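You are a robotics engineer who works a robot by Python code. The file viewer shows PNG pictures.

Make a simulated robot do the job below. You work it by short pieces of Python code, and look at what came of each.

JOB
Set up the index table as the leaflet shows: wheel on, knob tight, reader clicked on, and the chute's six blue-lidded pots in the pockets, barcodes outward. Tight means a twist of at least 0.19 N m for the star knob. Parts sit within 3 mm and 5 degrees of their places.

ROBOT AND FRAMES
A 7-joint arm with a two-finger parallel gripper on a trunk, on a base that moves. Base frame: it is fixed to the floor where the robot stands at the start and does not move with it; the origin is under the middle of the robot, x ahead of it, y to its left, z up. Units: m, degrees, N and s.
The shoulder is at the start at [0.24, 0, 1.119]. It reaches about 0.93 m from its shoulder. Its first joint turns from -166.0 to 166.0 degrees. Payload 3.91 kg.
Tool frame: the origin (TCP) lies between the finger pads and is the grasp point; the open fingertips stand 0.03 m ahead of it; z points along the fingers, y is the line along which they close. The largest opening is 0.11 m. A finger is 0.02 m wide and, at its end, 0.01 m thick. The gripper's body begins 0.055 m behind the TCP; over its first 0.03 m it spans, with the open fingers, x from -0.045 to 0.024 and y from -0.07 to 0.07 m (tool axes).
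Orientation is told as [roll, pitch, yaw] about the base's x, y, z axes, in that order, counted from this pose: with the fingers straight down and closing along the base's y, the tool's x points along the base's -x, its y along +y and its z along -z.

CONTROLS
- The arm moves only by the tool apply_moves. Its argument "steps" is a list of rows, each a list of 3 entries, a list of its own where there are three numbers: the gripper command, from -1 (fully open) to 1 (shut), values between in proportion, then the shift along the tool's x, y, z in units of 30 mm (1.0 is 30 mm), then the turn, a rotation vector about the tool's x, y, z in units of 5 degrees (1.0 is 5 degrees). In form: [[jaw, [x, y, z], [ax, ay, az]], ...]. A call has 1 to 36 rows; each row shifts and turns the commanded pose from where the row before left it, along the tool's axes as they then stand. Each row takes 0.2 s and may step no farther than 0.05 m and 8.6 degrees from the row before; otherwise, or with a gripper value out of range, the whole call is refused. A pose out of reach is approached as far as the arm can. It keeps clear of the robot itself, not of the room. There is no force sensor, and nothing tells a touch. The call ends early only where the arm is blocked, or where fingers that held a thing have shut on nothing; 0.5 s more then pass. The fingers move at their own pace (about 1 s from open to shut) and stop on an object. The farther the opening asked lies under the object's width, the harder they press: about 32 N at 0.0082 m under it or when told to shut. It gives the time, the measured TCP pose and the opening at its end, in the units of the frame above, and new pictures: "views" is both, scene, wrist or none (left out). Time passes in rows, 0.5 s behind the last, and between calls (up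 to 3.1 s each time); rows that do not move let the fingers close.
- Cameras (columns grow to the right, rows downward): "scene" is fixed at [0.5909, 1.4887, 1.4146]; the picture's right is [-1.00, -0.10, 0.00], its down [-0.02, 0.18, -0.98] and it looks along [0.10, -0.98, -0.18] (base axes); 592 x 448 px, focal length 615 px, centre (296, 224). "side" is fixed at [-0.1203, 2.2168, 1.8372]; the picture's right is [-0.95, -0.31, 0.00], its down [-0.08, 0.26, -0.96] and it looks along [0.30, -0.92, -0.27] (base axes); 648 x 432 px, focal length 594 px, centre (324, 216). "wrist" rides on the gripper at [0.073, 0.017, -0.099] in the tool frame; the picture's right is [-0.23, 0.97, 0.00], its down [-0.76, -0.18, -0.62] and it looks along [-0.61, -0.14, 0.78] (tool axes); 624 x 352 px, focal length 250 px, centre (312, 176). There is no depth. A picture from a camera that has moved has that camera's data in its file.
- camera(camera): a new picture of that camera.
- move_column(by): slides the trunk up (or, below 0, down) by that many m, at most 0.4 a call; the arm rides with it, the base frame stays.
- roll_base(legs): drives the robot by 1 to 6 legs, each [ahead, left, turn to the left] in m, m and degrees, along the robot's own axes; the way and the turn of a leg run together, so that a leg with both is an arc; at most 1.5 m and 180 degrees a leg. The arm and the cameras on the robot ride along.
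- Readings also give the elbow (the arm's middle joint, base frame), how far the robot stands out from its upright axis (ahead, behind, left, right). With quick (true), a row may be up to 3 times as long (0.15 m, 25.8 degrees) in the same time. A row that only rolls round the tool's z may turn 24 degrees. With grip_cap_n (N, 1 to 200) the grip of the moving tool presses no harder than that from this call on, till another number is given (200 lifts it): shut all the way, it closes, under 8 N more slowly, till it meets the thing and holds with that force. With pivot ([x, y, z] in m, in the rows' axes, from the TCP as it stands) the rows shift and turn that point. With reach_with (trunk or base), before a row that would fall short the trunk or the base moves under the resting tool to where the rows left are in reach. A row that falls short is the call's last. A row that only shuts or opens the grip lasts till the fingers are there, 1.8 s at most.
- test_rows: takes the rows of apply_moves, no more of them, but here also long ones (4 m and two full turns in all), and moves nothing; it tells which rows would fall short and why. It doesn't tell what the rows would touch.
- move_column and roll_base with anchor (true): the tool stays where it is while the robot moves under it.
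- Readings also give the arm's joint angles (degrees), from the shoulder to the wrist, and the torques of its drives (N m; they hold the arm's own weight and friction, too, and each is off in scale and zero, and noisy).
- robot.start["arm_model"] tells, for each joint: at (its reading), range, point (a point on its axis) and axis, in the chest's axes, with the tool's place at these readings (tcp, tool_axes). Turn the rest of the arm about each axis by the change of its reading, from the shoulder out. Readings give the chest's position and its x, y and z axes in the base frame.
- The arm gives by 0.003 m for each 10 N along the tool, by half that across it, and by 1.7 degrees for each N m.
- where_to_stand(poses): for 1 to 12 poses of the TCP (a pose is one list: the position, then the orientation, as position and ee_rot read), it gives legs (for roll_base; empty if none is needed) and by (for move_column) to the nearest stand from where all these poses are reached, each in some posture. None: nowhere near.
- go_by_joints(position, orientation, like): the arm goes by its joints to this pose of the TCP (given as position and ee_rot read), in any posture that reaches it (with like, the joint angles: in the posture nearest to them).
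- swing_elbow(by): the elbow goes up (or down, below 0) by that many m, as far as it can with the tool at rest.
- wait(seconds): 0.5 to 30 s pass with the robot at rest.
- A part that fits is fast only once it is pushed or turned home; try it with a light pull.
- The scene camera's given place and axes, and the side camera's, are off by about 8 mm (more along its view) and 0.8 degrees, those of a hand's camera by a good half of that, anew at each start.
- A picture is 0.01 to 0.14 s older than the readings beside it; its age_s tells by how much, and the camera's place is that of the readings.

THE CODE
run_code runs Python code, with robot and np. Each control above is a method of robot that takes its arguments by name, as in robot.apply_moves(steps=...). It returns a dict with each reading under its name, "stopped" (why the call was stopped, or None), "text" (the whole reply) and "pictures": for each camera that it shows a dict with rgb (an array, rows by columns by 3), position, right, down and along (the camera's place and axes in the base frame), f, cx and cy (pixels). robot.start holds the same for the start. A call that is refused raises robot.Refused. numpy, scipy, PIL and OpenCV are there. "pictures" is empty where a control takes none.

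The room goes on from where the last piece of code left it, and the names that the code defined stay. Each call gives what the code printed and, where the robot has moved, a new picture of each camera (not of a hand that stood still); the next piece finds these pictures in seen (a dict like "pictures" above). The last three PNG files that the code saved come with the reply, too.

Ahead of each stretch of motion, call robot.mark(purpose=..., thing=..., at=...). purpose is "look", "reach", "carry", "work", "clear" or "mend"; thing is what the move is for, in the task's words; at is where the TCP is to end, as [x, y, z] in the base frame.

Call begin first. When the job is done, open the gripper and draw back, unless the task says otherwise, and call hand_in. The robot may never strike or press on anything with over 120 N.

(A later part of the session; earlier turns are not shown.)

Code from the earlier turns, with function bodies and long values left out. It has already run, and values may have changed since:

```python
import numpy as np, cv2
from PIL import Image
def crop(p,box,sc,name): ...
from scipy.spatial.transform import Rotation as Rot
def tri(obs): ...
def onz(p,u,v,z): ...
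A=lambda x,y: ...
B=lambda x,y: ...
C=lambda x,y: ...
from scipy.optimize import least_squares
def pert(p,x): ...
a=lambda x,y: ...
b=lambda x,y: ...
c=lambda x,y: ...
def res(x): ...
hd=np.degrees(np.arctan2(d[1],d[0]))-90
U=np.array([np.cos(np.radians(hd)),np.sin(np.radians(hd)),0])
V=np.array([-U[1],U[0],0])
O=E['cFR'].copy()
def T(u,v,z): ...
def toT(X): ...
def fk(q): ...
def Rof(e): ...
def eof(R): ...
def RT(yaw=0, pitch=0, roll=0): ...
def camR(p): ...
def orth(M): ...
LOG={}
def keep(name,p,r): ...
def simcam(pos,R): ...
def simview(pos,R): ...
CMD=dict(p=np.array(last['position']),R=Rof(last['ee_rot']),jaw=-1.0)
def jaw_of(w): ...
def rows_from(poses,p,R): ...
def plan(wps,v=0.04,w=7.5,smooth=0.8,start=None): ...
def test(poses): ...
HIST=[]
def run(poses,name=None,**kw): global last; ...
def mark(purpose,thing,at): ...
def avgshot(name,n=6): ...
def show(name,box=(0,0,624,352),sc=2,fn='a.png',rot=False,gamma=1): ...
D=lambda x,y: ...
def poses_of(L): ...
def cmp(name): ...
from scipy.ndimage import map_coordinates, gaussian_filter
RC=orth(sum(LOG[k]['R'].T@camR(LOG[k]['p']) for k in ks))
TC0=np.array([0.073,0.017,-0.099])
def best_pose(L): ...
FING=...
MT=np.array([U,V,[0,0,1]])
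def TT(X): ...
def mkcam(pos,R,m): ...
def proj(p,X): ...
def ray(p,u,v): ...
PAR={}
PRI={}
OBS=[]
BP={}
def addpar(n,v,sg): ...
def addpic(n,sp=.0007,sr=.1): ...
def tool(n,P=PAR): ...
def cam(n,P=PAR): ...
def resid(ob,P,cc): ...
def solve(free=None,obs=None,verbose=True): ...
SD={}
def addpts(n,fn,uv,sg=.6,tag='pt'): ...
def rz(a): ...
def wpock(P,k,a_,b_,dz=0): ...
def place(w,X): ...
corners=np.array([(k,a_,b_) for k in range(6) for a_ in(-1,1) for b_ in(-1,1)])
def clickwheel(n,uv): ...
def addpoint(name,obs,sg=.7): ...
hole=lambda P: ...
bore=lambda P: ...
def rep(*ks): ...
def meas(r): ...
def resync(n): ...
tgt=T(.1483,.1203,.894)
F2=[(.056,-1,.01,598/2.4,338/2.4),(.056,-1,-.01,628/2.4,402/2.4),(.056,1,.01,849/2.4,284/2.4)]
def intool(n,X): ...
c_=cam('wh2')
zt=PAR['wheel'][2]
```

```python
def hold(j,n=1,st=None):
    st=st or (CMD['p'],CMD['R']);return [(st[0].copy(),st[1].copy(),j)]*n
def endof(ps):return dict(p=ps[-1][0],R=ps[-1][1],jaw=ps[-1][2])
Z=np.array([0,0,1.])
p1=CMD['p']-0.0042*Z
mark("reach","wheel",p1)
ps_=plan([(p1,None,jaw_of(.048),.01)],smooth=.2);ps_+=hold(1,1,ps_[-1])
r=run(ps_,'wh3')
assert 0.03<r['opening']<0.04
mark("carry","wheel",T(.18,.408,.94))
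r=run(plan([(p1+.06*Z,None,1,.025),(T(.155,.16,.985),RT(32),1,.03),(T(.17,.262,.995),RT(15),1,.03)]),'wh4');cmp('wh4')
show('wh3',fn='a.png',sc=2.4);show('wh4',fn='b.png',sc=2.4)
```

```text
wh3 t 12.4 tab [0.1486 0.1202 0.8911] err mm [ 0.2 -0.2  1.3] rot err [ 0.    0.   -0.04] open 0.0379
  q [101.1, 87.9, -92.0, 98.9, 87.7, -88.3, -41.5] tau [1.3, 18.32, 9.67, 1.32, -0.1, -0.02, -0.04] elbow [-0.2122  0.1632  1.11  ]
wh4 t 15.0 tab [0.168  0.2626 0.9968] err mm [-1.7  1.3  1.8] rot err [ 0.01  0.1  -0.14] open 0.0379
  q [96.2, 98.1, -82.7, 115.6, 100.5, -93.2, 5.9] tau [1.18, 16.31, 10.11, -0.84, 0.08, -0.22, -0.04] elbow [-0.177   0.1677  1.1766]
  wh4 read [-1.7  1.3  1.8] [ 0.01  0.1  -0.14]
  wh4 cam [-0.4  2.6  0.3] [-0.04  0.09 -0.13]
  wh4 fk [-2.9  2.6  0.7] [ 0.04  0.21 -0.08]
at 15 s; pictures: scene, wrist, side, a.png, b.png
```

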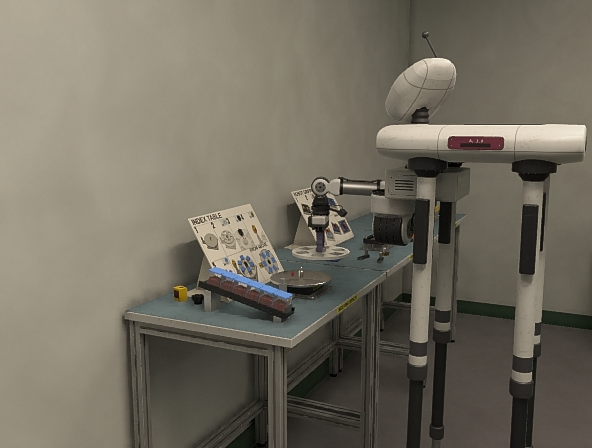

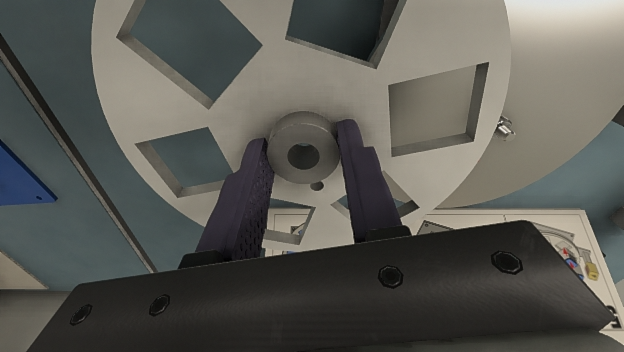

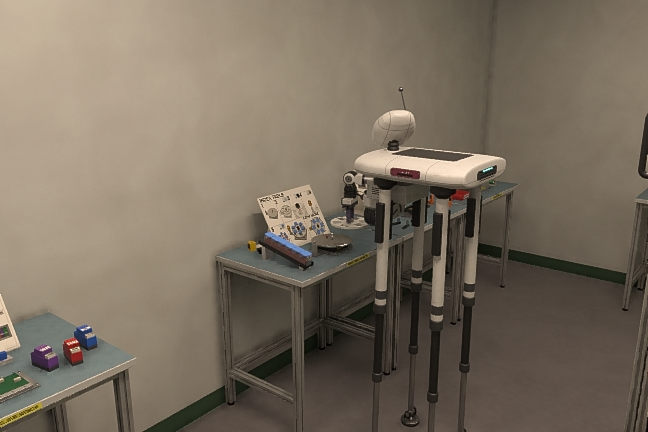

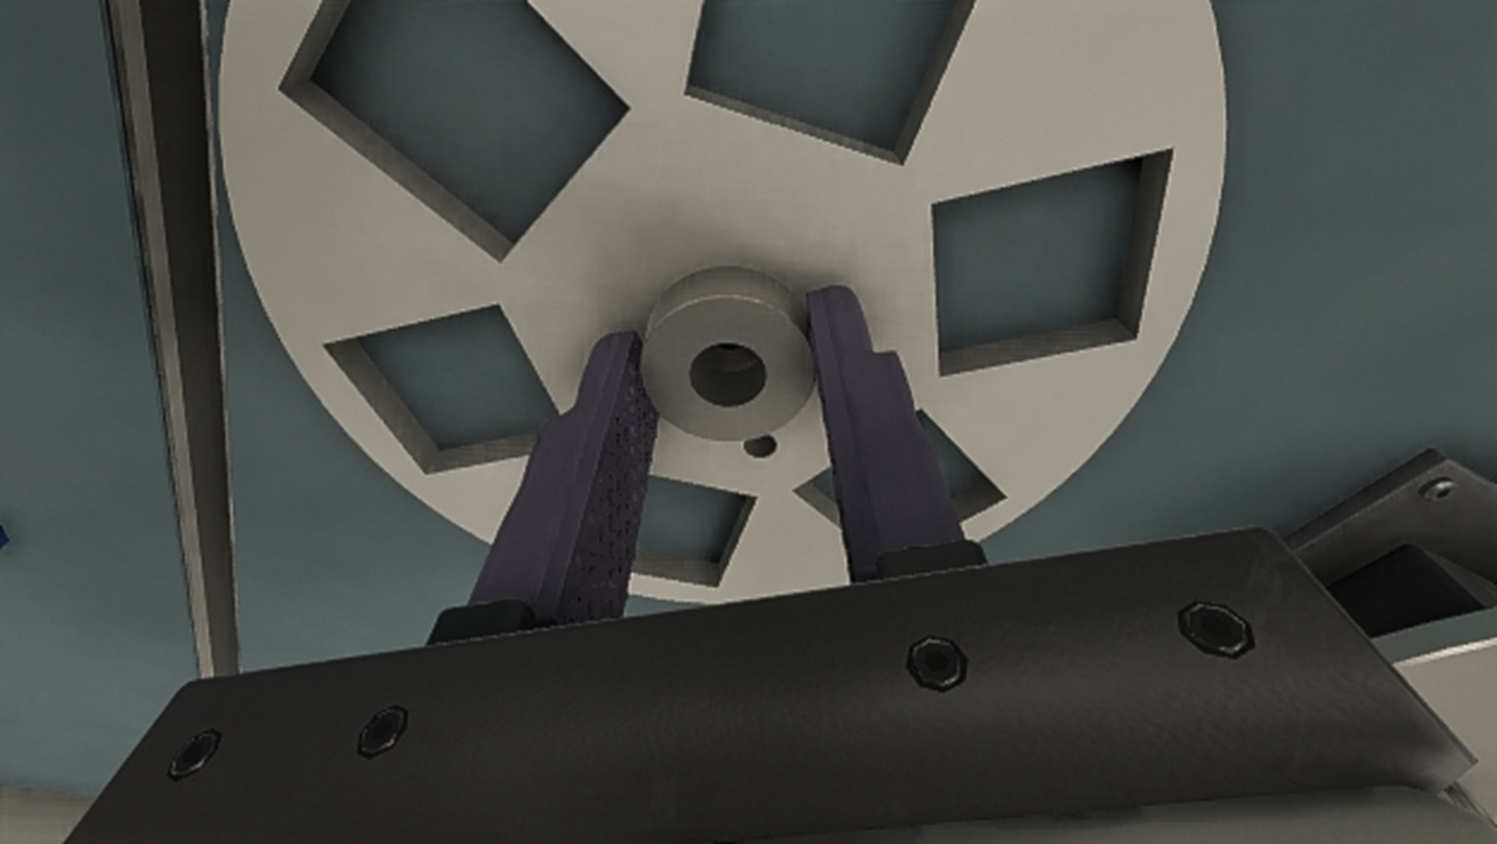

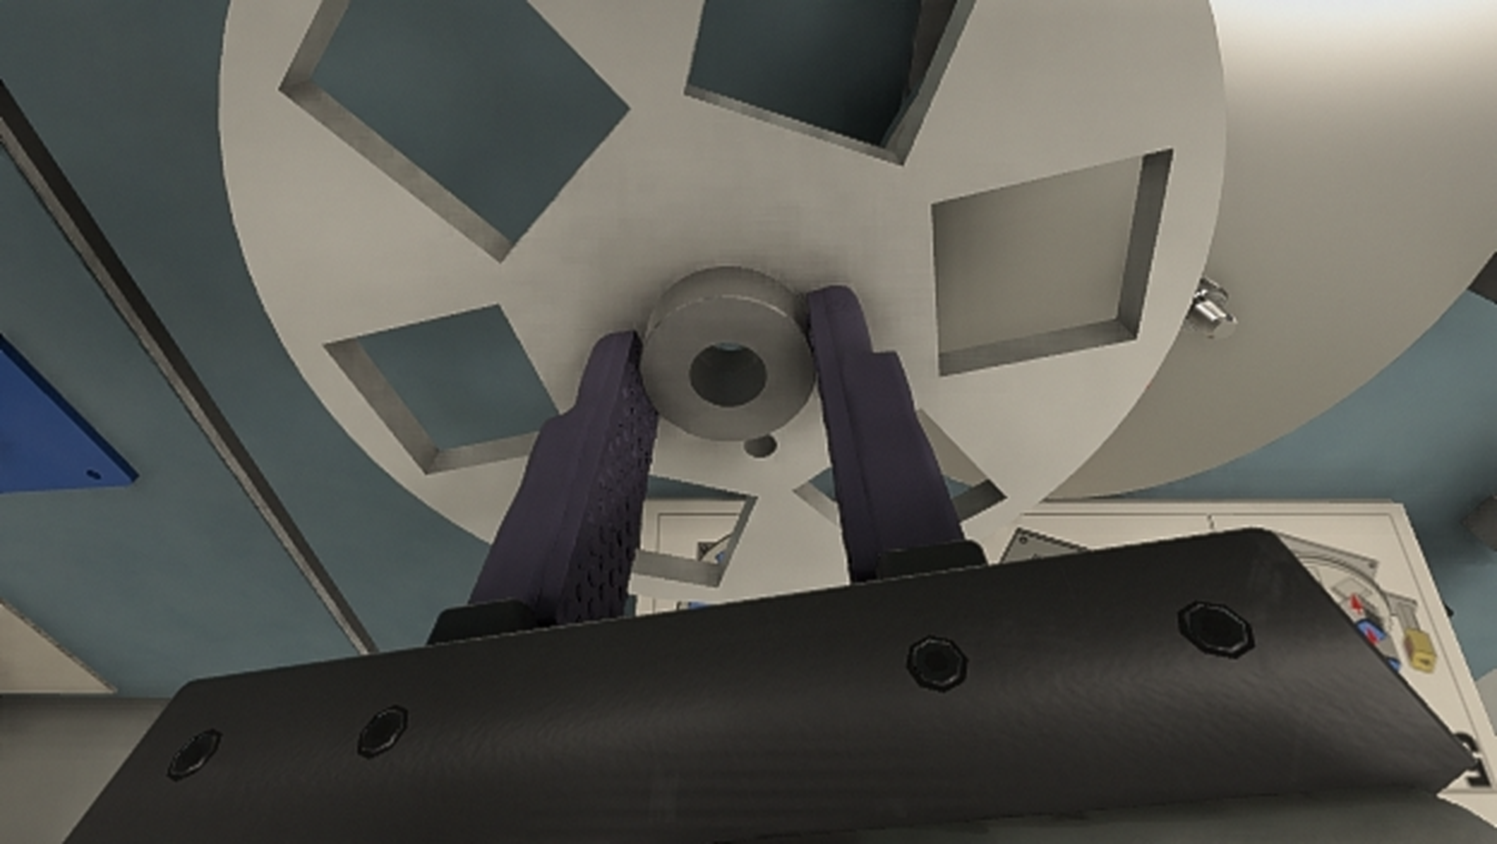

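```python
def findedge(img,uv,nr,rad=3,pol=0,mode=None):
    img=np.asarray(img,float)
    chs=[img[...,c] for c in range(3)] if mode is None else [mode(img)]
    ss=np.arange(-rad-1,rad+1.01,.25);tg=np.stack([-nr[:,1],nr[:,0]],-1);G=[]
    for ch in chs:
        ch=gaussian_filter(ch,.6);pr=0
        for o_ in(-1,0,1):
            q=uv[:,None]+nr[:,None]*ss[None,:,None]+tg[:,None]*o_-.5
            pr=pr+map_coordinates(ch,[q[...,1],q[...,0]],order=3,mode='nearest')/3
        G.append(pr[:,4:]-pr[:,:-4])
    G=np.array(G);g=np.sqrt((G**2).mean(0)) if pol==0 else pol*G.mean(0);s2=ss[2:-2]
    i=g.argmax(1);ok=(i>0)&(i<len(s2)-1);i=np.clip(i,1,len(s2)-2);k=np.arange(len(i))
    a_,b_,c_=g[k,i-1],g[k,i],g[k,i+1];off=s2[i]+.25*.5*(a_-c_)/np.minimum(a_-2*b_+c_,-1e-6)
    return uv+nr*off[:,None],np.where(ok,b_,0)
def addedge(n,curve,t,tag,rad=3,pol=0,thr=5,sg=.6,keepf=None,mode=None,img=None):
    t=np.asarray(t,float);c_=cam(n);W=(lambda X:X) if n=='tool' else TT
    uv=proj(c_,W(curve(PAR,t)));d=proj(c_,W(curve(PAR,t+1e-4)))-uv;d/=np.linalg.norm(d,axis=1)[:,None];nr=np.stack([d[:,1],-d[:,0]],-1)
    e,g=findedge(LOG[img or n]['p']['rgb'],uv,nr,rad,pol,mode)
    ok=(g>thr)&(uv[:,0]>3)&(uv[:,0]<621)&(uv[:,1]>3)&(uv[:,1]<349)
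    if keepf is not None:ok&=keepf(uv[:,0],uv[:,1])
    OBS[:]=[ob for ob in OBS if not(ob[0]==n and ob[5]==tag)]
    if ok.sum():tk=t[ok];OBS.append((n,lambda P:curve(P,tk),e[ok],nr[ok],sg,tag))
    return int(ok.sum())
def overlay(n,box=(0,0,624,352),sc=2.4,fn='a.png',extra=(),gamma=.8,dots=True,camn=None):
    a_=255*(np.asarray(LOG[n]['p']['rgb'],float)/255)**gamma
    im=Image.fromarray(a_.astype(np.uint8)).crop(box);im=np.array(im.resize((int(im.width*sc),int(im.height*sc)),Image.LANCZOS))
    f=lambda uv:np.round(((np.asarray(uv)-box[:2])*sc-.5)*16).astype(np.int32)
    if dots:
        for ob in OBS:
            if ob[0]==n:
                for q in f(ob[2]):cv2.circle(im,tuple(map(int,q)),24,(255,0,0),-1,cv2.LINE_AA,4)
    for X in extra:cv2.polylines(im,[f(proj(cam(n),TT(X)))],False,(0,255,0),1,cv2.LINE_AA,4)
    if fn:Image.fromarray(im).save(fn)
    return im
def circ(c,r_,t=None):
    t=np.linspace(0,2*np.pi,49) if t is None else t
    return np.asarray(c)+r_*np.stack([np.cos(t),np.sin(t),0*t],-1)
addpic('wh3');addpic('wh4')
W3=np.array([(278,89),(500,263),(631,107),(683,94),(904,165),(931,205),(1173,148),(1138,339),(939,377),(793,490),(1007,497),(757,496),(718,587),(427,474),(323,345),(500,304)])/2.4
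clickwheel('wh3',W3);addpts('wh3',lambda P:P['screw'][None],[(1439/2.4,489/2.4)],.7,'screw')
addpar('plate',[.18,.408,.898,0],[.05,.05,.05,.3]);addpar('pl',[.11,.03,.013],.02)
rim=lambda P,t:circ(P['plate'][:3],P['pl'][0],t)
OBS[:]=[ob for ob in OBS if ob[5] not in('sptop','pintop')]
for k in('sptop','pintop'):PAR.pop(k)
sptop=lambda P:place(P['plate'],[[0,0,P['pl'][1]]]);pintop=lambda P:place(P['plate'],[[P['ws'][4],0,P['pl'][2]]])
for n,u,v in [('mid1',1176/2.4,159/2.4),('w1',1148/4+310,366/4+40),('wh4',1225/2.4,328/2.4)]:addpts(n,sptop,[(u,v)],.7,'sptop')
for n,u,v in [('mid1',1106/2.4,226/2.4),('w1',1066/4+310,419/4+40),('w0',328,243)]:addpts(n,pintop,[(u,v)],.7,'pintop')
addpts('wh4',lambda P:P['bluehole'][None],[(93/2.4,474/2.4)],.7,'bluehole')
addpoint('Lbl',[('mid1',1354/2.4,377/2.4),('wh4',1404/2.4,504/2.4)])
for x,y in[(857,120),(900,297),(1300,243),(1460,25)]:print(np.linalg.norm(toT(onz(cam('mid1'),x/2.4,y/2.4,.898))[:2]-[.18,.408]))
ims=[overlay(n,sc=1.2,fn=None,extra=[circ(PAR['plate'][:3],.11)]) for n in['w1','mid1','wh1','wh4']]
Image.fromarray(np.vstack([np.hstack(ims[:2]),np.hstack(ims[2:])])).save('a.png')
show('mid1',(435,30,515,110),10,'b.png')
```

```text
wh3 [1.7 1.1 0.9 1.7 0.3 1.4 1.3 0.5 1.1 0.7 0.9 0.8 0.3 0.5 1.2 0.4] [15 13 12  9  8  5  7  6  4  0  3 21 23 19 18 16]
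0.10691272600992888
0.10615656733314244
0.10282734236307817
0.10248620936744474
at 15 s; pictures: a.png, b.png
```

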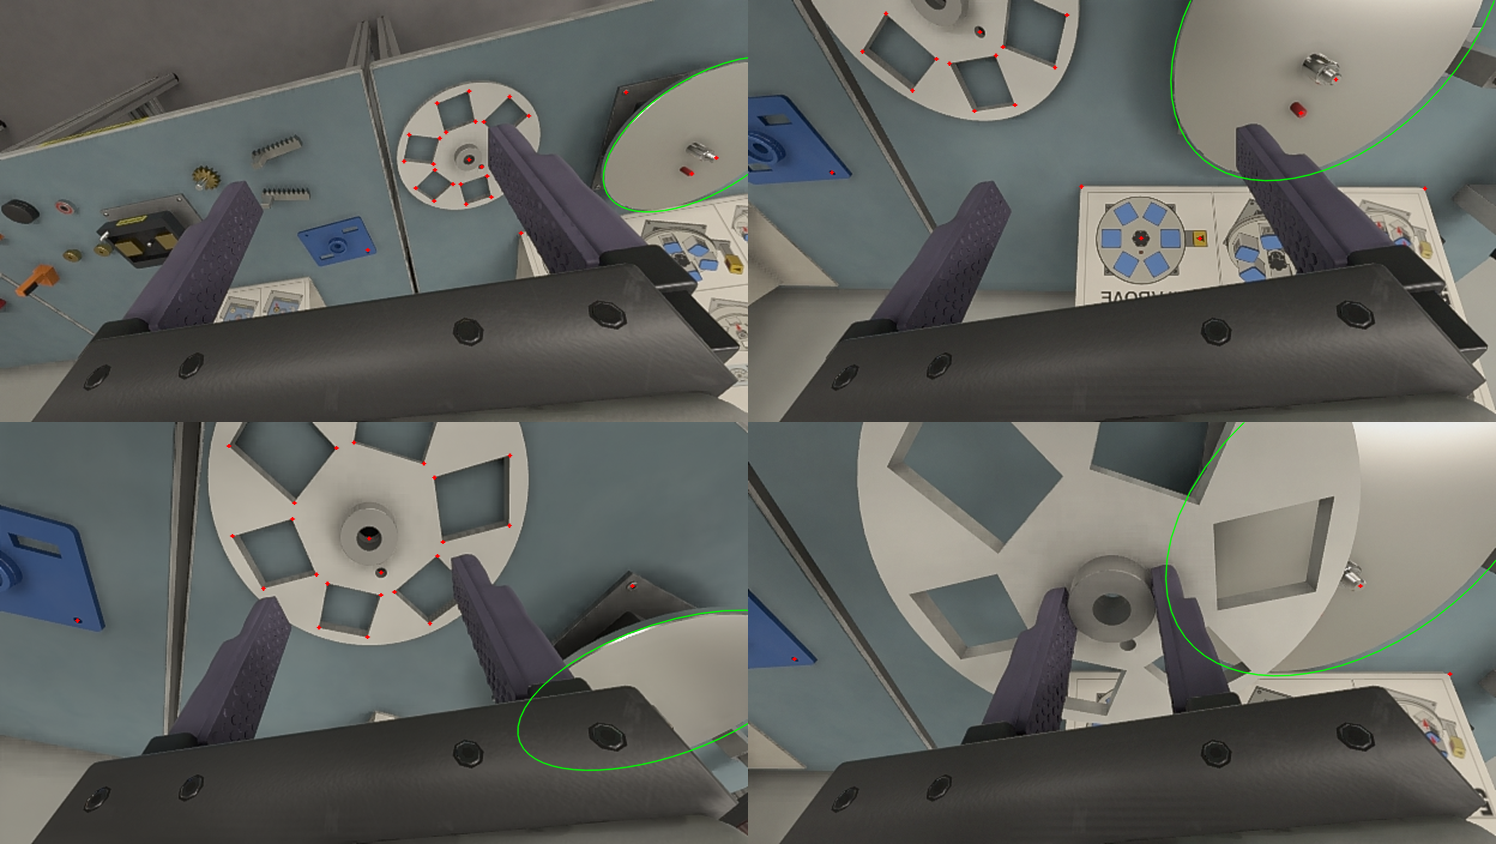

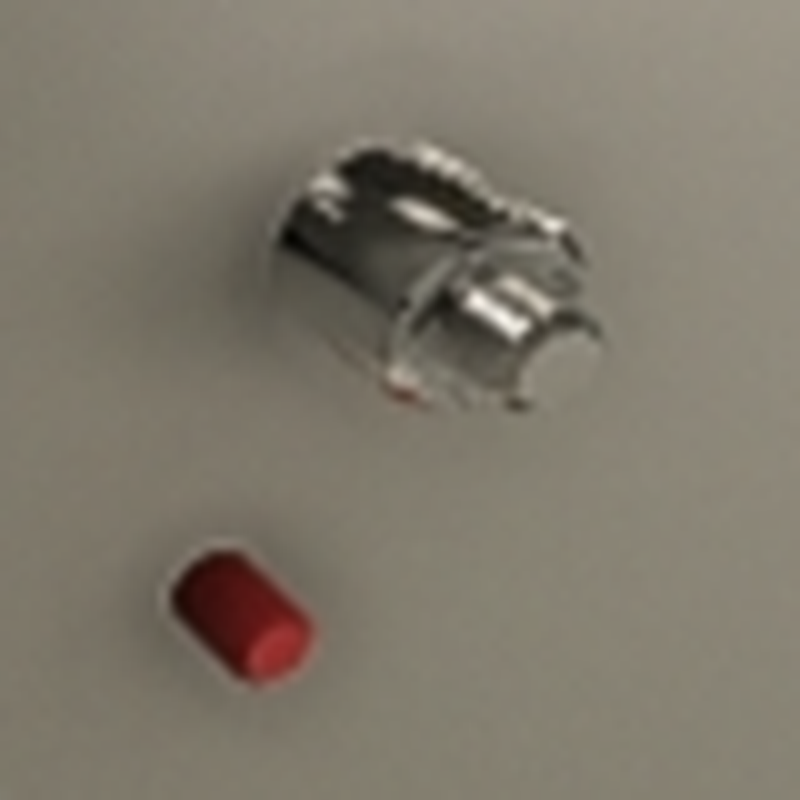

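```python
PAR['plate'][:3]=[.18,.406,.898];PAR['pl'][0]=.1045
OBS[:]=[ob for ob in OBS if not(ob[0]=='mid1' and ob[5] in('sptop','pintop'))]
addpts('mid1',sptop,[(435+56.3,30+36.7)],.5,'sptop');addpts('mid1',pintop,[(435+28.0,30+65.0)],.4,'pintop')
addpts('mid1',lambda P:place(P['plate'],[[P['ws'][4],0,0]]),[(435+21.0,30+58.8)],.5,'pinbase')
tt=np.radians(np.arange(0,360,5.))
for it in range(2):
    print(addedge('mid1',rim,tt,'rim',keepf=lambda u,v:(u<403)|((u>482)&(u<578))|(u>606)),
    addedge('wh4',rim,tt,'rim',keepf=lambda u,v:(u>465)&(u<608)&(v>100)),
    addedge('w1',rim,tt,'rim',rad=2,keepf=lambda u,v:(v>155)&((u<520)|(u>565))),
    addedge('wh1',rim,tt,'rim',rad=2,keepf=lambda u,v:((u>478)&(u<500)&(v<205))|((u>585)&(v>240))))
    solve(verbose=it==1)
rep('m','fing','wheel','ws','plate','pl','@wh4','@mid1','@wh3')
WC=intool('wh3',PAR['wheel'][:3]);WH=intool('wh3',hole(PAR))[0];print(WC,WH,np.degrees(np.arctan2((WH-WC)[1],-(WH-WC)[0])))
for n in['leaf','mid1','wh1','wh2','wh3','wh4']:
    c_=[c for c,r in HIST if r['time']==LOG[n]['r']['time']][0];print(n,(tool(n)[0]-c_['p'])@MT.T*1e3,np.degrees(Rot.from_matrix(tool(n)[1]@c_['R'].T).as_rotvec()))
pl=PAR['plate'];overlay('mid1',(435,30,515,110),10,'b.png',extra=[circ(pl[:3]+[0,0,z],r_) for z,r_ in[(0,.008),(.022,.008),(.022,.004),(PAR['pl'][1],.004)]]+[circ(place(pl,[PAR['ws'][4],0,z]),.004) for z in(0,PAR['pl'][2])])
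```

```text
31 14 12 6
30 15 11 6
cost 51.8 [('tool', 'fing', 8, 0.6), ('wh1', 'wc', 20, 0.24), ('mid1', 'wc', 11, 0.26), ('w1', 'wc', 19, 0.38), ('wh1', 'hole', 1, 0.24), ('mid1', 'hole', 1, 0.16), ('w1', 'hole', 1, 0.05), ('w0', 'hole', 1, 0.29), ('wh1', 'bore', 1, 0.21), ('w1', 'bore', 1, 0.29), ('mid1', 'Lbr', 1, 0.22), ('leaf', 'Lbr', 1, 0.22), ('w1', 'Lbr', 1, 0.01), ('w0', 'Lbr', 1, 0.2), ('mid1', 'Lknob', 1, 0.15), ('leaf', 'Lknob', 1, 0.12), ('mid1', 'Lread', 1, 0.0), ('leaf', 'Lread', 1, 0.0), ('wh1', 'screw', 1, 0.29), ('w1', 'screw', 1, 0.25), ('w0', 'screw', 1, 0.62), ('wh1', 'bluehole', 1, 0.36), ('mid1', 'bluehole', 1, 0.17), ('w1', 'bluehole', 1, 1.21), ('wh2', 'wc', 15, 0.28), ('wh2', 'hole', 1, 0.17), ('wh2', 'bore', 1, 0.16), ('wh2', 'screw', 1, 0.18), ('tool', 'fing', 3, 0.23), ('wh3', 'wc', 16, 0.32), ('wh3', 'screw', 1, 0.23), ('w1', 'sptop', 1, 1.92), ('wh4', 'sptop', 1, 0.46), ('w1', 'pintop', 1, 0.6), ('w0', 'pintop', 1, 0.33), ('wh4', 'bluehole', 1, 0.06), ('mid1', 'Lbl', 1, 0.04), ('wh4', 'Lbl', 1, 0.04), ('mid1', 'sptop', 1, 0.3), ('mid1', 'pintop', 1, 0.15), ('mid1', 'pinbase', 1, 0.32), ('mid1', 'rim', 30, 0.32), ('wh4', 'rim', 15, 0.09), ('w1', 'rim', 11, 0.64), ('wh1', 'rim', 6, 0.14)]
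m [-0.0014 -0.006   0.0025 -0.0028  0.0038  0.0106 -0.0063 -0.0014] +- [0.0014 0.0016 0.0018 0.0006 0.0003 0.001  0.003  0.0015]
fing [0.0298 0.0095 0.0006] +- [0.0005 0.0001 0.0003]
wheel [0.1476 0.1206 0.8589 0.7002] +- [0.0006 0.0004 0.0011 0.002 ]
ws [0.105  0.0701 0.0225 0.0215 0.033  0.004  0.018  0.014  0.0085 0.008 ] +- [0.01   0.0002 0.0001 0.0001 0.0003 0.01   0.01   0.0005 0.01   0.01  ]
plate [0.1784 0.4058 0.8996 0.0126] +- [0.0009 0.001  0.0012 0.0151]
pl [0.1055 0.0341 0.0146] +- [0.0005 0.0005 0.0008]
@wh4 [ 0.0003 -0.0001 -0.0005  0.0006 -0.0002  0.0002] +- [0.0014 0.0016 0.0014 0.0005 0.0005 0.0005]
@mid1 [ 0.0007 -0.0001  0.0004 -0.0004  0.      0.0006] +- [0.0013 0.0015 0.0012 0.0005 0.0005 0.0005]
@wh3 [ 0.0005 -0.0006 -0.0011 -0.0001  0.0005 -0.0001] +- [0.0014 0.0016 0.0012 0.0004 0.0004 0.0004]
[ 0.0003 -0.0001  0.032 ] [-0.0327 -0.      0.032 ] 0.15846379339499422
leaf [ 0.463  -0.3354 -0.8264] [-0.0819  0.1025 -0.0855]
mid1 [-0.3417  0.6469  0.3733] [ 0.0884  0.0849 -0.0441]
wh1 [-0.9531  0.3569  0.4112] [ 0.1276 -0.2024  0.1615]
wh2 [-0.6921  0.4955  1.5304] [-0.0132 -0.0587 -0.0451]
wh3 [-0.5664  0.5769  1.0573] [ 0.0667 -0.0626 -0.0417]
wh4 [-1.6695  1.4418  1.1306] [ 0.0211  0.1235 -0.1432]
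at 15 s; pictures: b.png
```

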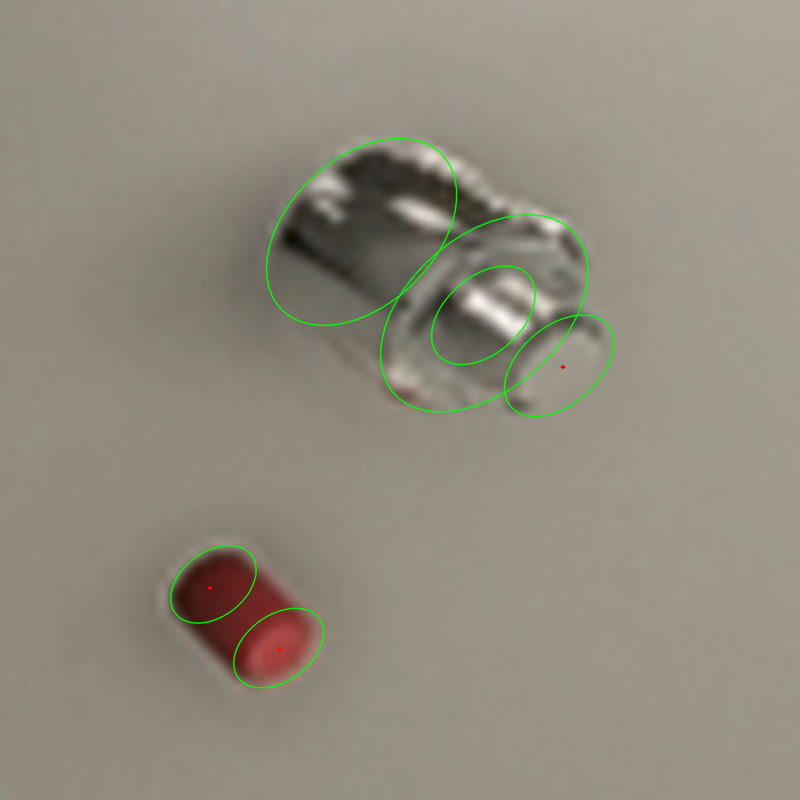

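```python
resync(3)
Rw=RT(0.5);tgt=TT(PAR['plate'][:3]+[0,0,.038+.010])-Rw@WC
mark("carry","wheel",tgt-.038*Z)
r=run(plan([(tgt+.012*Z-.01*V,Rw,1,.03),(tgt,None,1,.012)]),'wh5');cmp('wh5')
addpic('wh5');overlay('wh5',extra=[circ(PAR['plate'][:3],PAR['pl'][0],np.linspace(0,6.3,100))])
```

```text
resync [-0.9862  0.8707  1.0981] [ 0.0278  0.0398 -0.0713]
wh5 t 17.2 tab [0.1777 0.4059 0.9779] err mm [-0.9  0.3 -1.7] rot err [ 0.09 -0.03 -0.24] open 0.0379
  q [83.8, 100.6, -84.5, 127.2, 101.9, -87.9, 44.0] tau [0.32, 15.58, 9.26, -1.09, 0.14, -0.08, -0.1] elbow [-0.1031  0.1796  1.1897]
  wh5 read [-0.9  0.3 -1.7] [ 0.09 -0.03 -0.24]
  wh5 cam [ 0.1  1.  -1.8] [ 0.23  0.06 -0.15]
  wh5 fk [-0.5  0.1 -1.9] [ 0.15  0.06 -0.18]
at 17 s; pictures: scene, wrist, side, a.png
```

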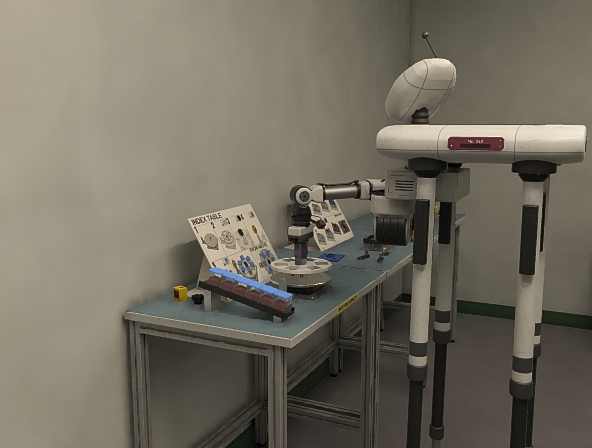

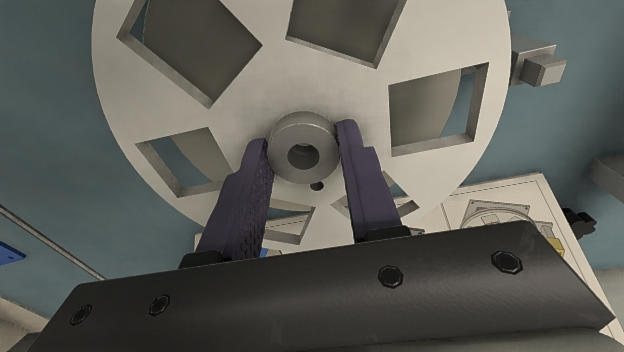

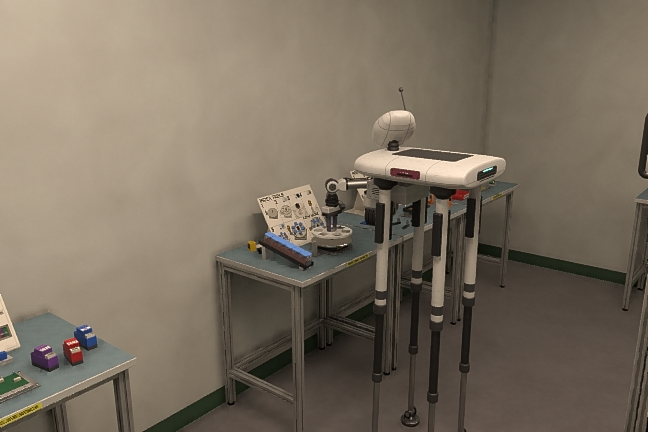

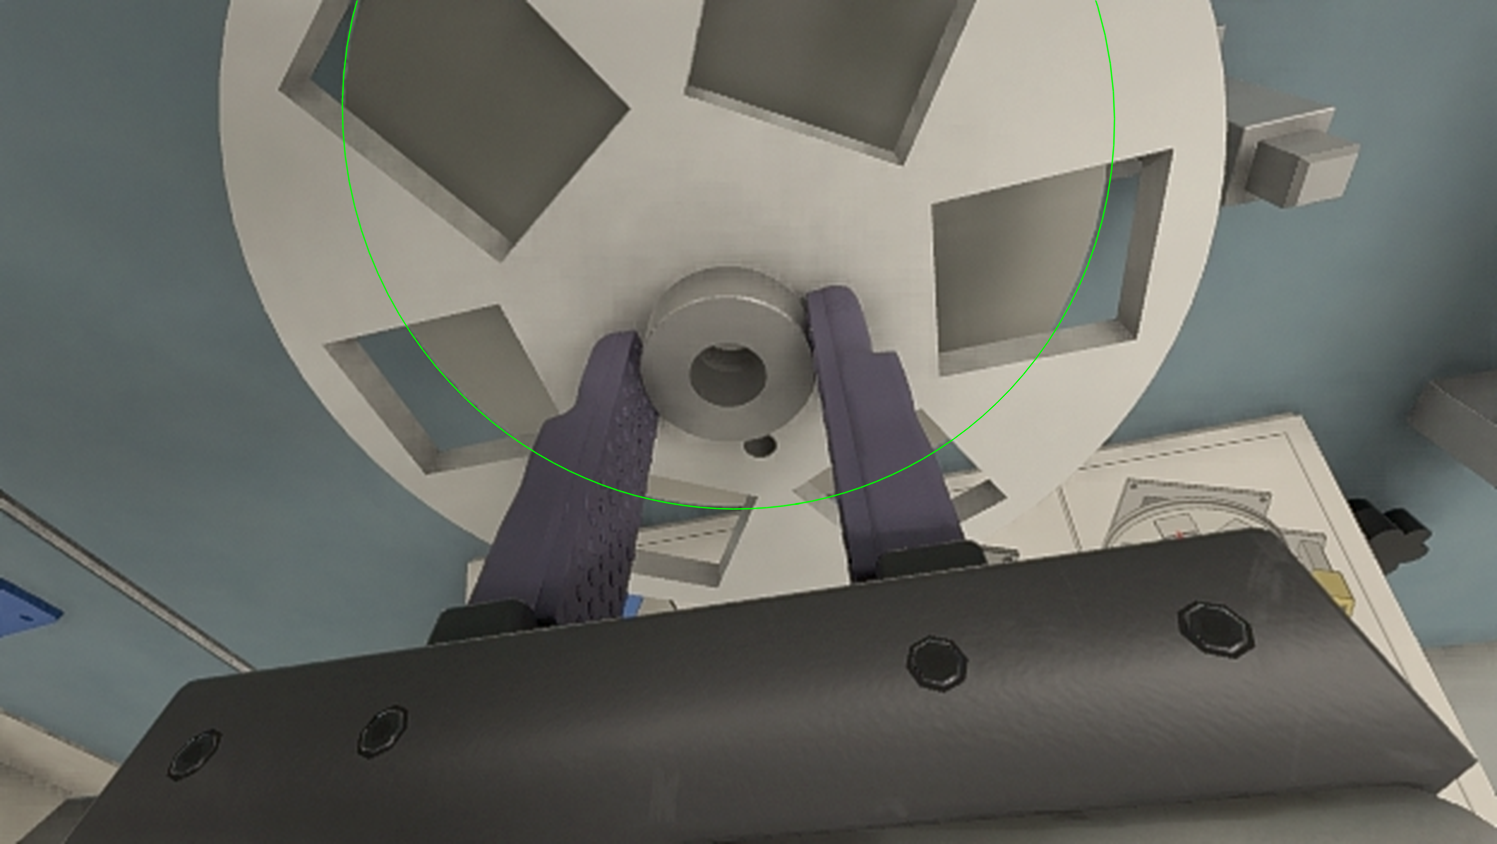

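```python
def inpoly(polys,sc=2.4):
    m=np.zeros((352,624),np.uint8)
    for p_ in polys:cv2.fillPoly(m,[np.round(np.array(p_)/sc).astype(np.int32)],1)
    m=cv2.erode(m,np.ones((5,5),np.uint8))
    return lambda u,v:m[np.clip(v.astype(int),0,351),np.clip(u.astype(int),0,623)]>0
thru=inpoly([[(352,0),(312,78),(515,243),(630,107),(527,0)],[(356,341),(440,446),(540,428),(558,410),(500,305)],[(932,205),(1143,157),(1118,319),(938,352)],[(650,476),(742,495),(718,565),(636,548)]])
t2=np.radians(np.arange(0,360,1.5))
print(addedge('wh5',rim,t2,'rim',rad=4,thr=3,keepf=thru,mode=lambda im:im[...,0]-im[...,2]))
addpts('wh5',lambda P:P['Lbl'][None],[(1300/2.4,416/2.4)],.7,'Lbl');addpts('wh5',lambda P:P['Lbr'][None],[(467/2.4,562/2.4)],.7,'Lbr');addpts('wh5',lambda P:P['bluehole'][None],[(26/2.4,618/2.4)],.7,'bluehole')
solve(verbose=False);rep('m','plate','pl','@wh5','Lbl','Lbr','screw')
print('plate centre in tool',intool('wh5',PAR['plate'][:3]),'wheel',WC,'pin',intool('wh5',place(PAR['plate'],[PAR['ws'][4],0,0])),WH)
print(eof(tool('wh5')[1])-[0,0,hd]);cc={};print([np.round(resid(ob,PAR,cc),1) for ob in OBS if ob[0]=='wh5'])
show('wh5',(495,20,585,100),10,'a.png',gamma=.8);show('mid1',(564,10,624,90),10,'b.png',gamma=.7)
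```

```text
52
m [-0.001  -0.0052  0.0025 -0.0027  0.0039  0.0103 -0.006  -0.0007] +- [0.0013 0.0015 0.0017 0.0006 0.0003 0.0009 0.0029 0.0014]
plate [0.1785 0.4057 0.8993 0.0157] +- [0.0007 0.0005 0.001  0.0147]
pl [0.1054 0.0342 0.0146] +- [0.0003 0.0005 0.0008]
@wh5 [ 0.0005 -0.0005  0.0008  0.0002  0.0002  0.0006] +- [0.0014 0.0016 0.0014 0.0005 0.0006 0.0005]
Lbl [0.3253 0.6323 0.8572] +- [0.0022 0.0026 0.0022]
Lbr [0.3358 0.2145 0.8556] +- [0.0013 0.0008 0.0016]
screw [0.1012 0.3285 0.8564] +- [0.0007 0.0012 0.0012]
plate centre in tool [-0.0004 -0.0011  0.079 ] wheel [ 0.0003 -0.0001  0.032 ] pin [-0.0333 -0.0008  0.079 ] [-0.0327 -0.      0.032 ]
[0.1776 0.0641 0.3573]
[array([ 0. ,  0. , -0.1, -0.1, -0. ,  0.1, -0.3, -0.2, -0.2,  0.1,  0.2,
        0.2,  0.1, -0.1, -0.3,  0.1,  0.2,  0. ,  4.2, -0.6, -0.5, -0.5,
        0. ,  0.3,  0.1, -0. , -0.2, -0.1,  0.3,  0.3, -0.1, -0.2,  0. ,
        0.1,  0.1, -0.1, -0.1,  0. ,  0. ,  0.1,  0.1,  0.1,  0.1, -0. ,
       -0.1, -0. , -0. ,  0.1,  0.1,  0. , -0.1, -0.2]), array([0.1, 0.3]), array([0.4, 0.2]), array([0.1, 0.1])]
at 17 s; pictures: a.png, b.png
```

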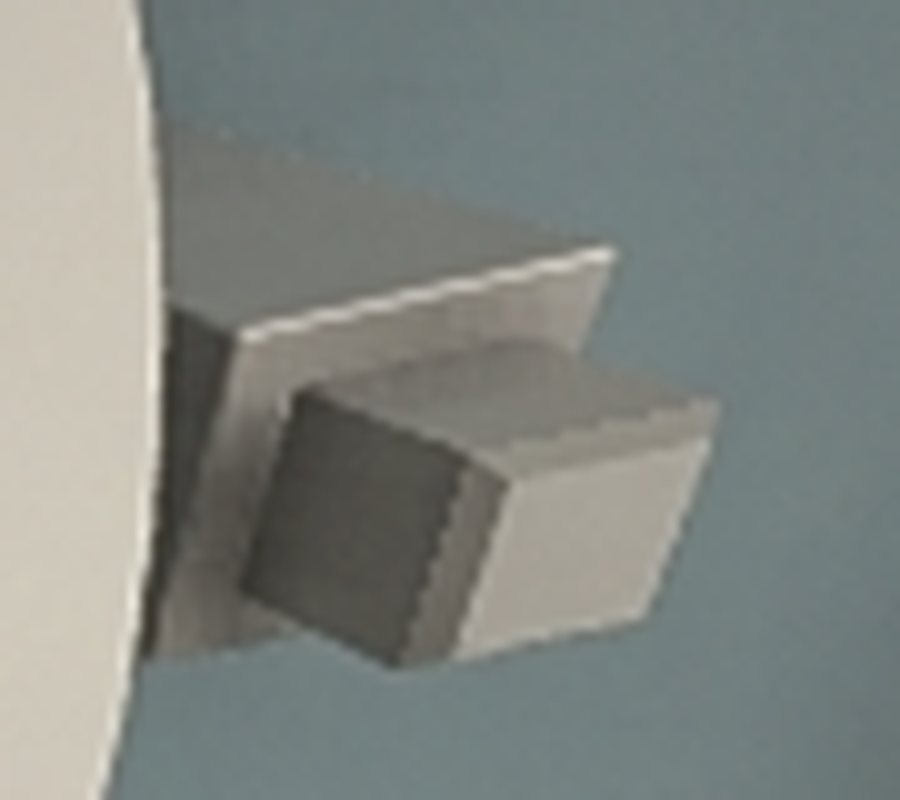

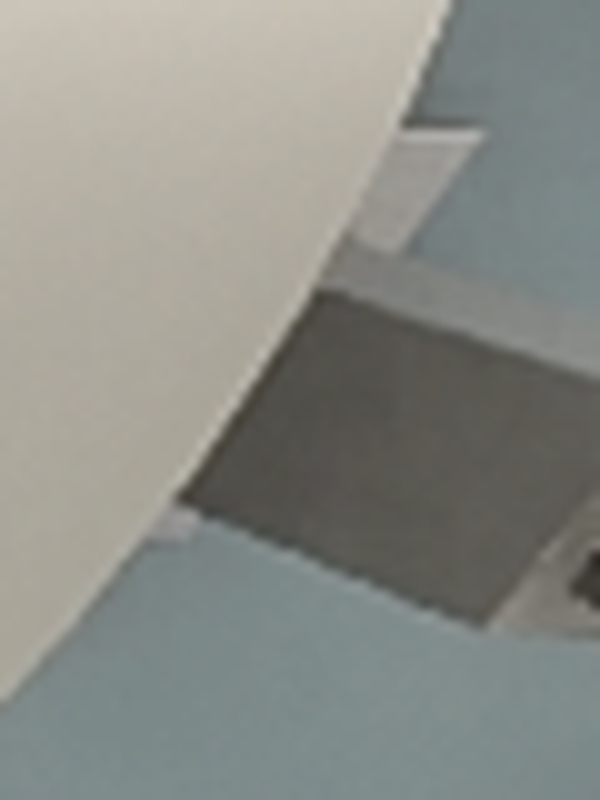

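```python
addpar('post',[.135,.02,.013,.008,.016,.002,.004],[.03,.03,.005,.005,.01,.002,.003]) # distance, shoulder over plate, half column, half peg, peg height, chamfer in, chamfer up
def postpt(P,L):
    p_=P['post'];hw=[p_[2],p_[3],p_[3],p_[3]-p_[5]];zz=[p_[1],p_[1],p_[1]+p_[4],p_[1]+p_[4]+p_[6]]
    return place(P['plate'],[[a_*hw[l],p_[0]+b_*hw[l],zz[l]] for l,a_,b_ in L])
def clickpost(n,d,off,sc,sg=.5):
    L=list(d);addpts(n,lambda P:postpt(P,L),np.array([d[k] for k in L])/sc+off,sg,'post')
clickpost('wh5',{(0,-1,-1):(235,335),(0,-1,1):(619,247),(0,1,-1):(152,660),(1,-1,-1):(298,392),(1,-1,1):(540,337),(1,1,-1):(240,590),(2,-1,-1):(468,460),(2,-1,1):(725,397),(2,1,-1):(398,671),(3,-1,-1):(510,484),(3,-1,1):(710,438),(3,1,-1):(452,662),(3,1,1):(648,618)},[495,20],10)
clickpost('mid1',{(0,1,-1):(483,629)},[564,10],10)
solve(verbose=False);rep('m','plate','pl','post');print(np.degrees(PAR['plate'][3]))
print('plate centre in tool',intool('wh5',PAR['plate'][:3]),'wheel',WC,'pin',intool('wh5',place(PAR['plate'],[PAR['ws'][4],0,0])),WH)
cc={};print([np.round(resid(ob,PAR,cc),1) for ob in OBS if ob[5] in('post','pintop','pinbase')])
```

```text
m [-0.0008 -0.0055  0.0026 -0.0026  0.0039  0.0102 -0.0055 -0.0007] +- [0.0013 0.0014 0.0017 0.0006 0.0003 0.0009 0.0029 0.0013]
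plate [0.1786 0.4057 0.8993 0.001 ] +- [0.0007 0.0005 0.001  0.0037]
pl [0.1054 0.0342 0.0151] +- [0.0003 0.0005 0.0006]
post [0.1407 0.0118 0.0099 0.0061 0.0142 0.0012 0.0018] +- [0.001  0.0011 0.0001 0.0001 0.0003 0.0001 0.0003]
0.0589015481938539
plate centre in tool [-0.0005 -0.0011  0.079 ] wheel [ 0.0003 -0.0001  0.032 ] pin [-0.0333 -0.0013  0.079 ] [-0.0327 -0.      0.032 ]
[array([0.2, 1. ]), array([-0.4,  0.4]), array([-0.3, -0. ]), array([-0. , -0.4]), array([ 0.8, -0.2,  0.2,  0.1,  0.1,  0.7, -0.3, -0.6, -1.6, -0.2, -0.4,
        0.3,  0.3, -0.6, -0.4,  0.3,  0.1,  0.3,  0.2, -0.2,  0.4,  0. ,
       -0. , -0.3, -0.4,  0.1]), array([0.3, 0.3])]
at 17 s; pictures: none, as the robot has not moved
```

```python
p_,R_=tool('wh5');d=TT(PAR['plate'][:3])-(p_+R_@(WC+[0,0,.010]));print(d)
Rn=Rot.from_euler('z',-.2,degrees=True).as_matrix()@CMD['R']
seat=CMD['p']+d;mark("carry","wheel",seat)
r=run(plan([(seat+.030*Z,Rn,1,.005),(seat+.011*Z,None,1,.005)],smooth=.5),'wh6');cmp('wh6')
addpic('wh6');overlay('wh6',extra=[circ(PAR['plate'][:3],PAR['pl'][0],np.linspace(0,6.3,100))])
```

```text
[ 0.0004 -0.0011 -0.0371]
wh6 t 18.9 tab [0.179  0.4047 0.9528] err mm [-0.5 -0.1 -0.7] rot err [-0.09  0.03  0.06] open 0.0379
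  q [83.4, 98.7, -87.8, 127.6, 98.2, -86.5, 44.3] tau [1.89, 15.67, 8.83, -2.2, -0.45, -0.4, -0.08] elbow [-0.0993  0.176   1.1764]
  wh6 read [-0.5 -0.1 -0.7] [-0.09  0.03  0.06]
  wh6 cam [ 0.4  0.4 -1. ] [-0.04  0.1   0.09]
  wh6 fk [-0.  0. -1.] [-0.08  0.06  0.14]
at 19 s; pictures: scene, wrist, side, a.png
```

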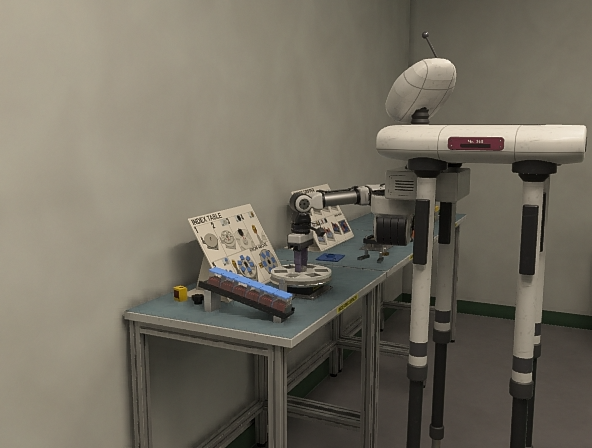

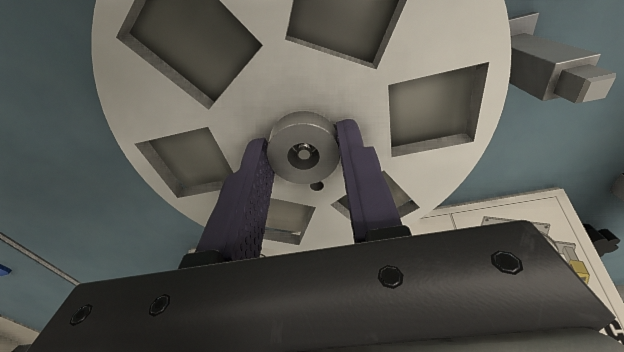

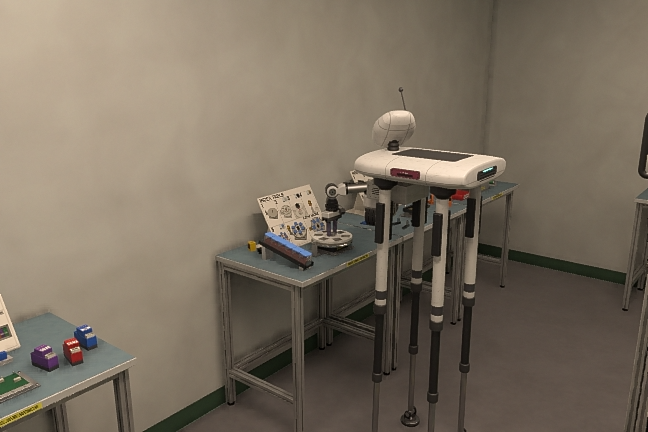

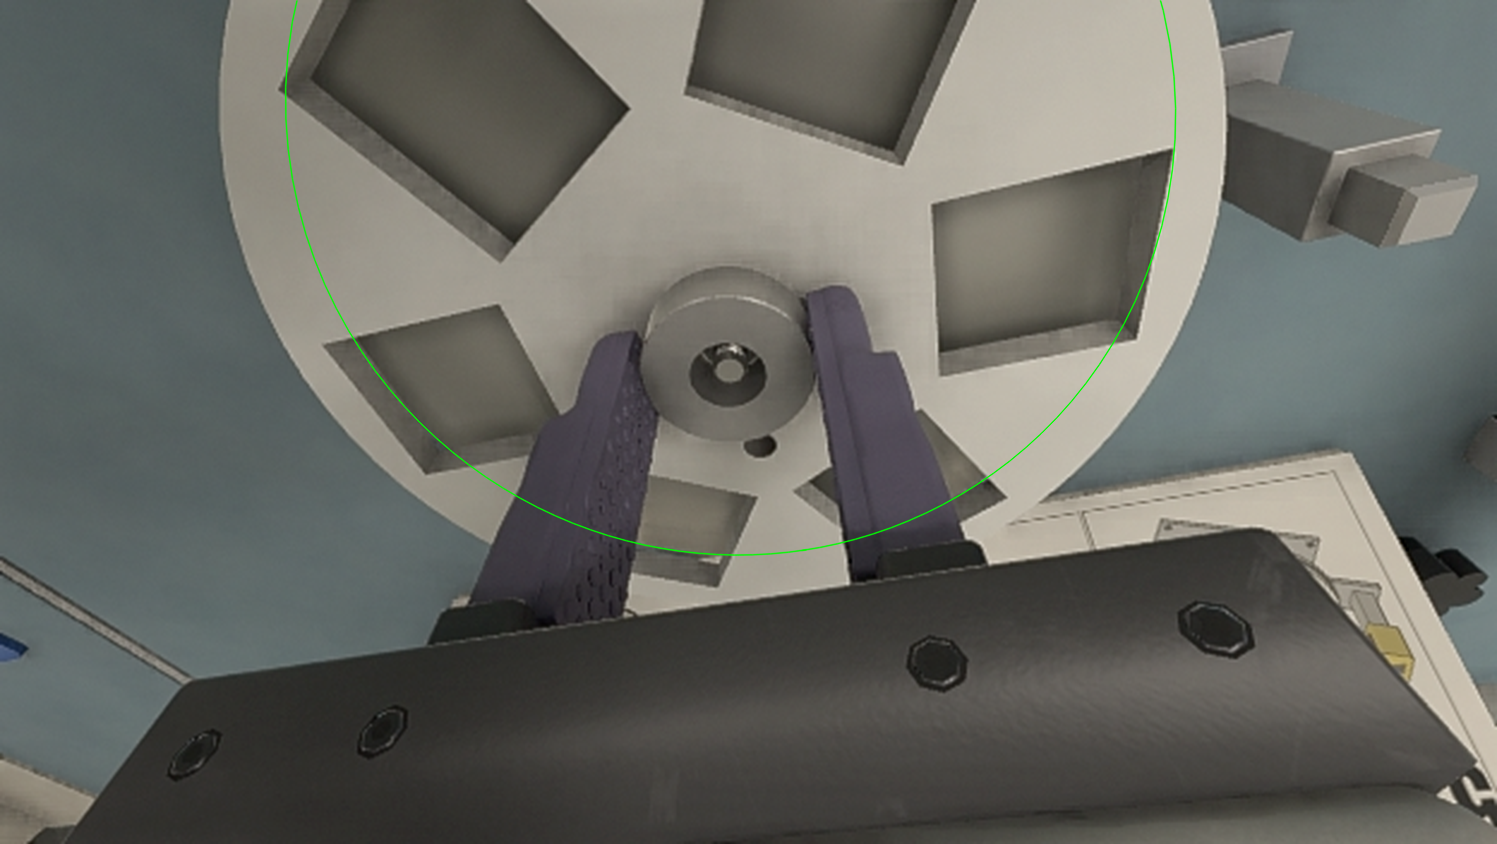

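```python
r=run(plan([(seat-.002*Z,None,1,.005)],smooth=.4),'wh7');cmp('wh7')
addpic('wh7');show('wh7',sc=2.4,gamma=.8)
```

```text
wh7 t 20.0 tab [0.179  0.4048 0.9408] err mm [-0.5  0.   0.3] rot err [0.   0.   0.06] open 0.0379
  q [83.3, 98.2, -89.7, 127.8, 96.7, -85.2, 44.5] tau [1.53, 14.39, 8.58, -0.26, 0.2, -0.26, -0.22] elbow [-0.0984  0.1755  1.1727]
  wh7 read [-0.5  0.   0.3] [0.   0.   0.06]
  wh7 cam [0.9 0.9 0.5] [ 0.01 -0.09  0.06]
  wh7 fk [-0.8 -0.5  0.9] [ 0.03 -0.01  0.07]
at 20 s; pictures: scene, wrist, side, a.png
```

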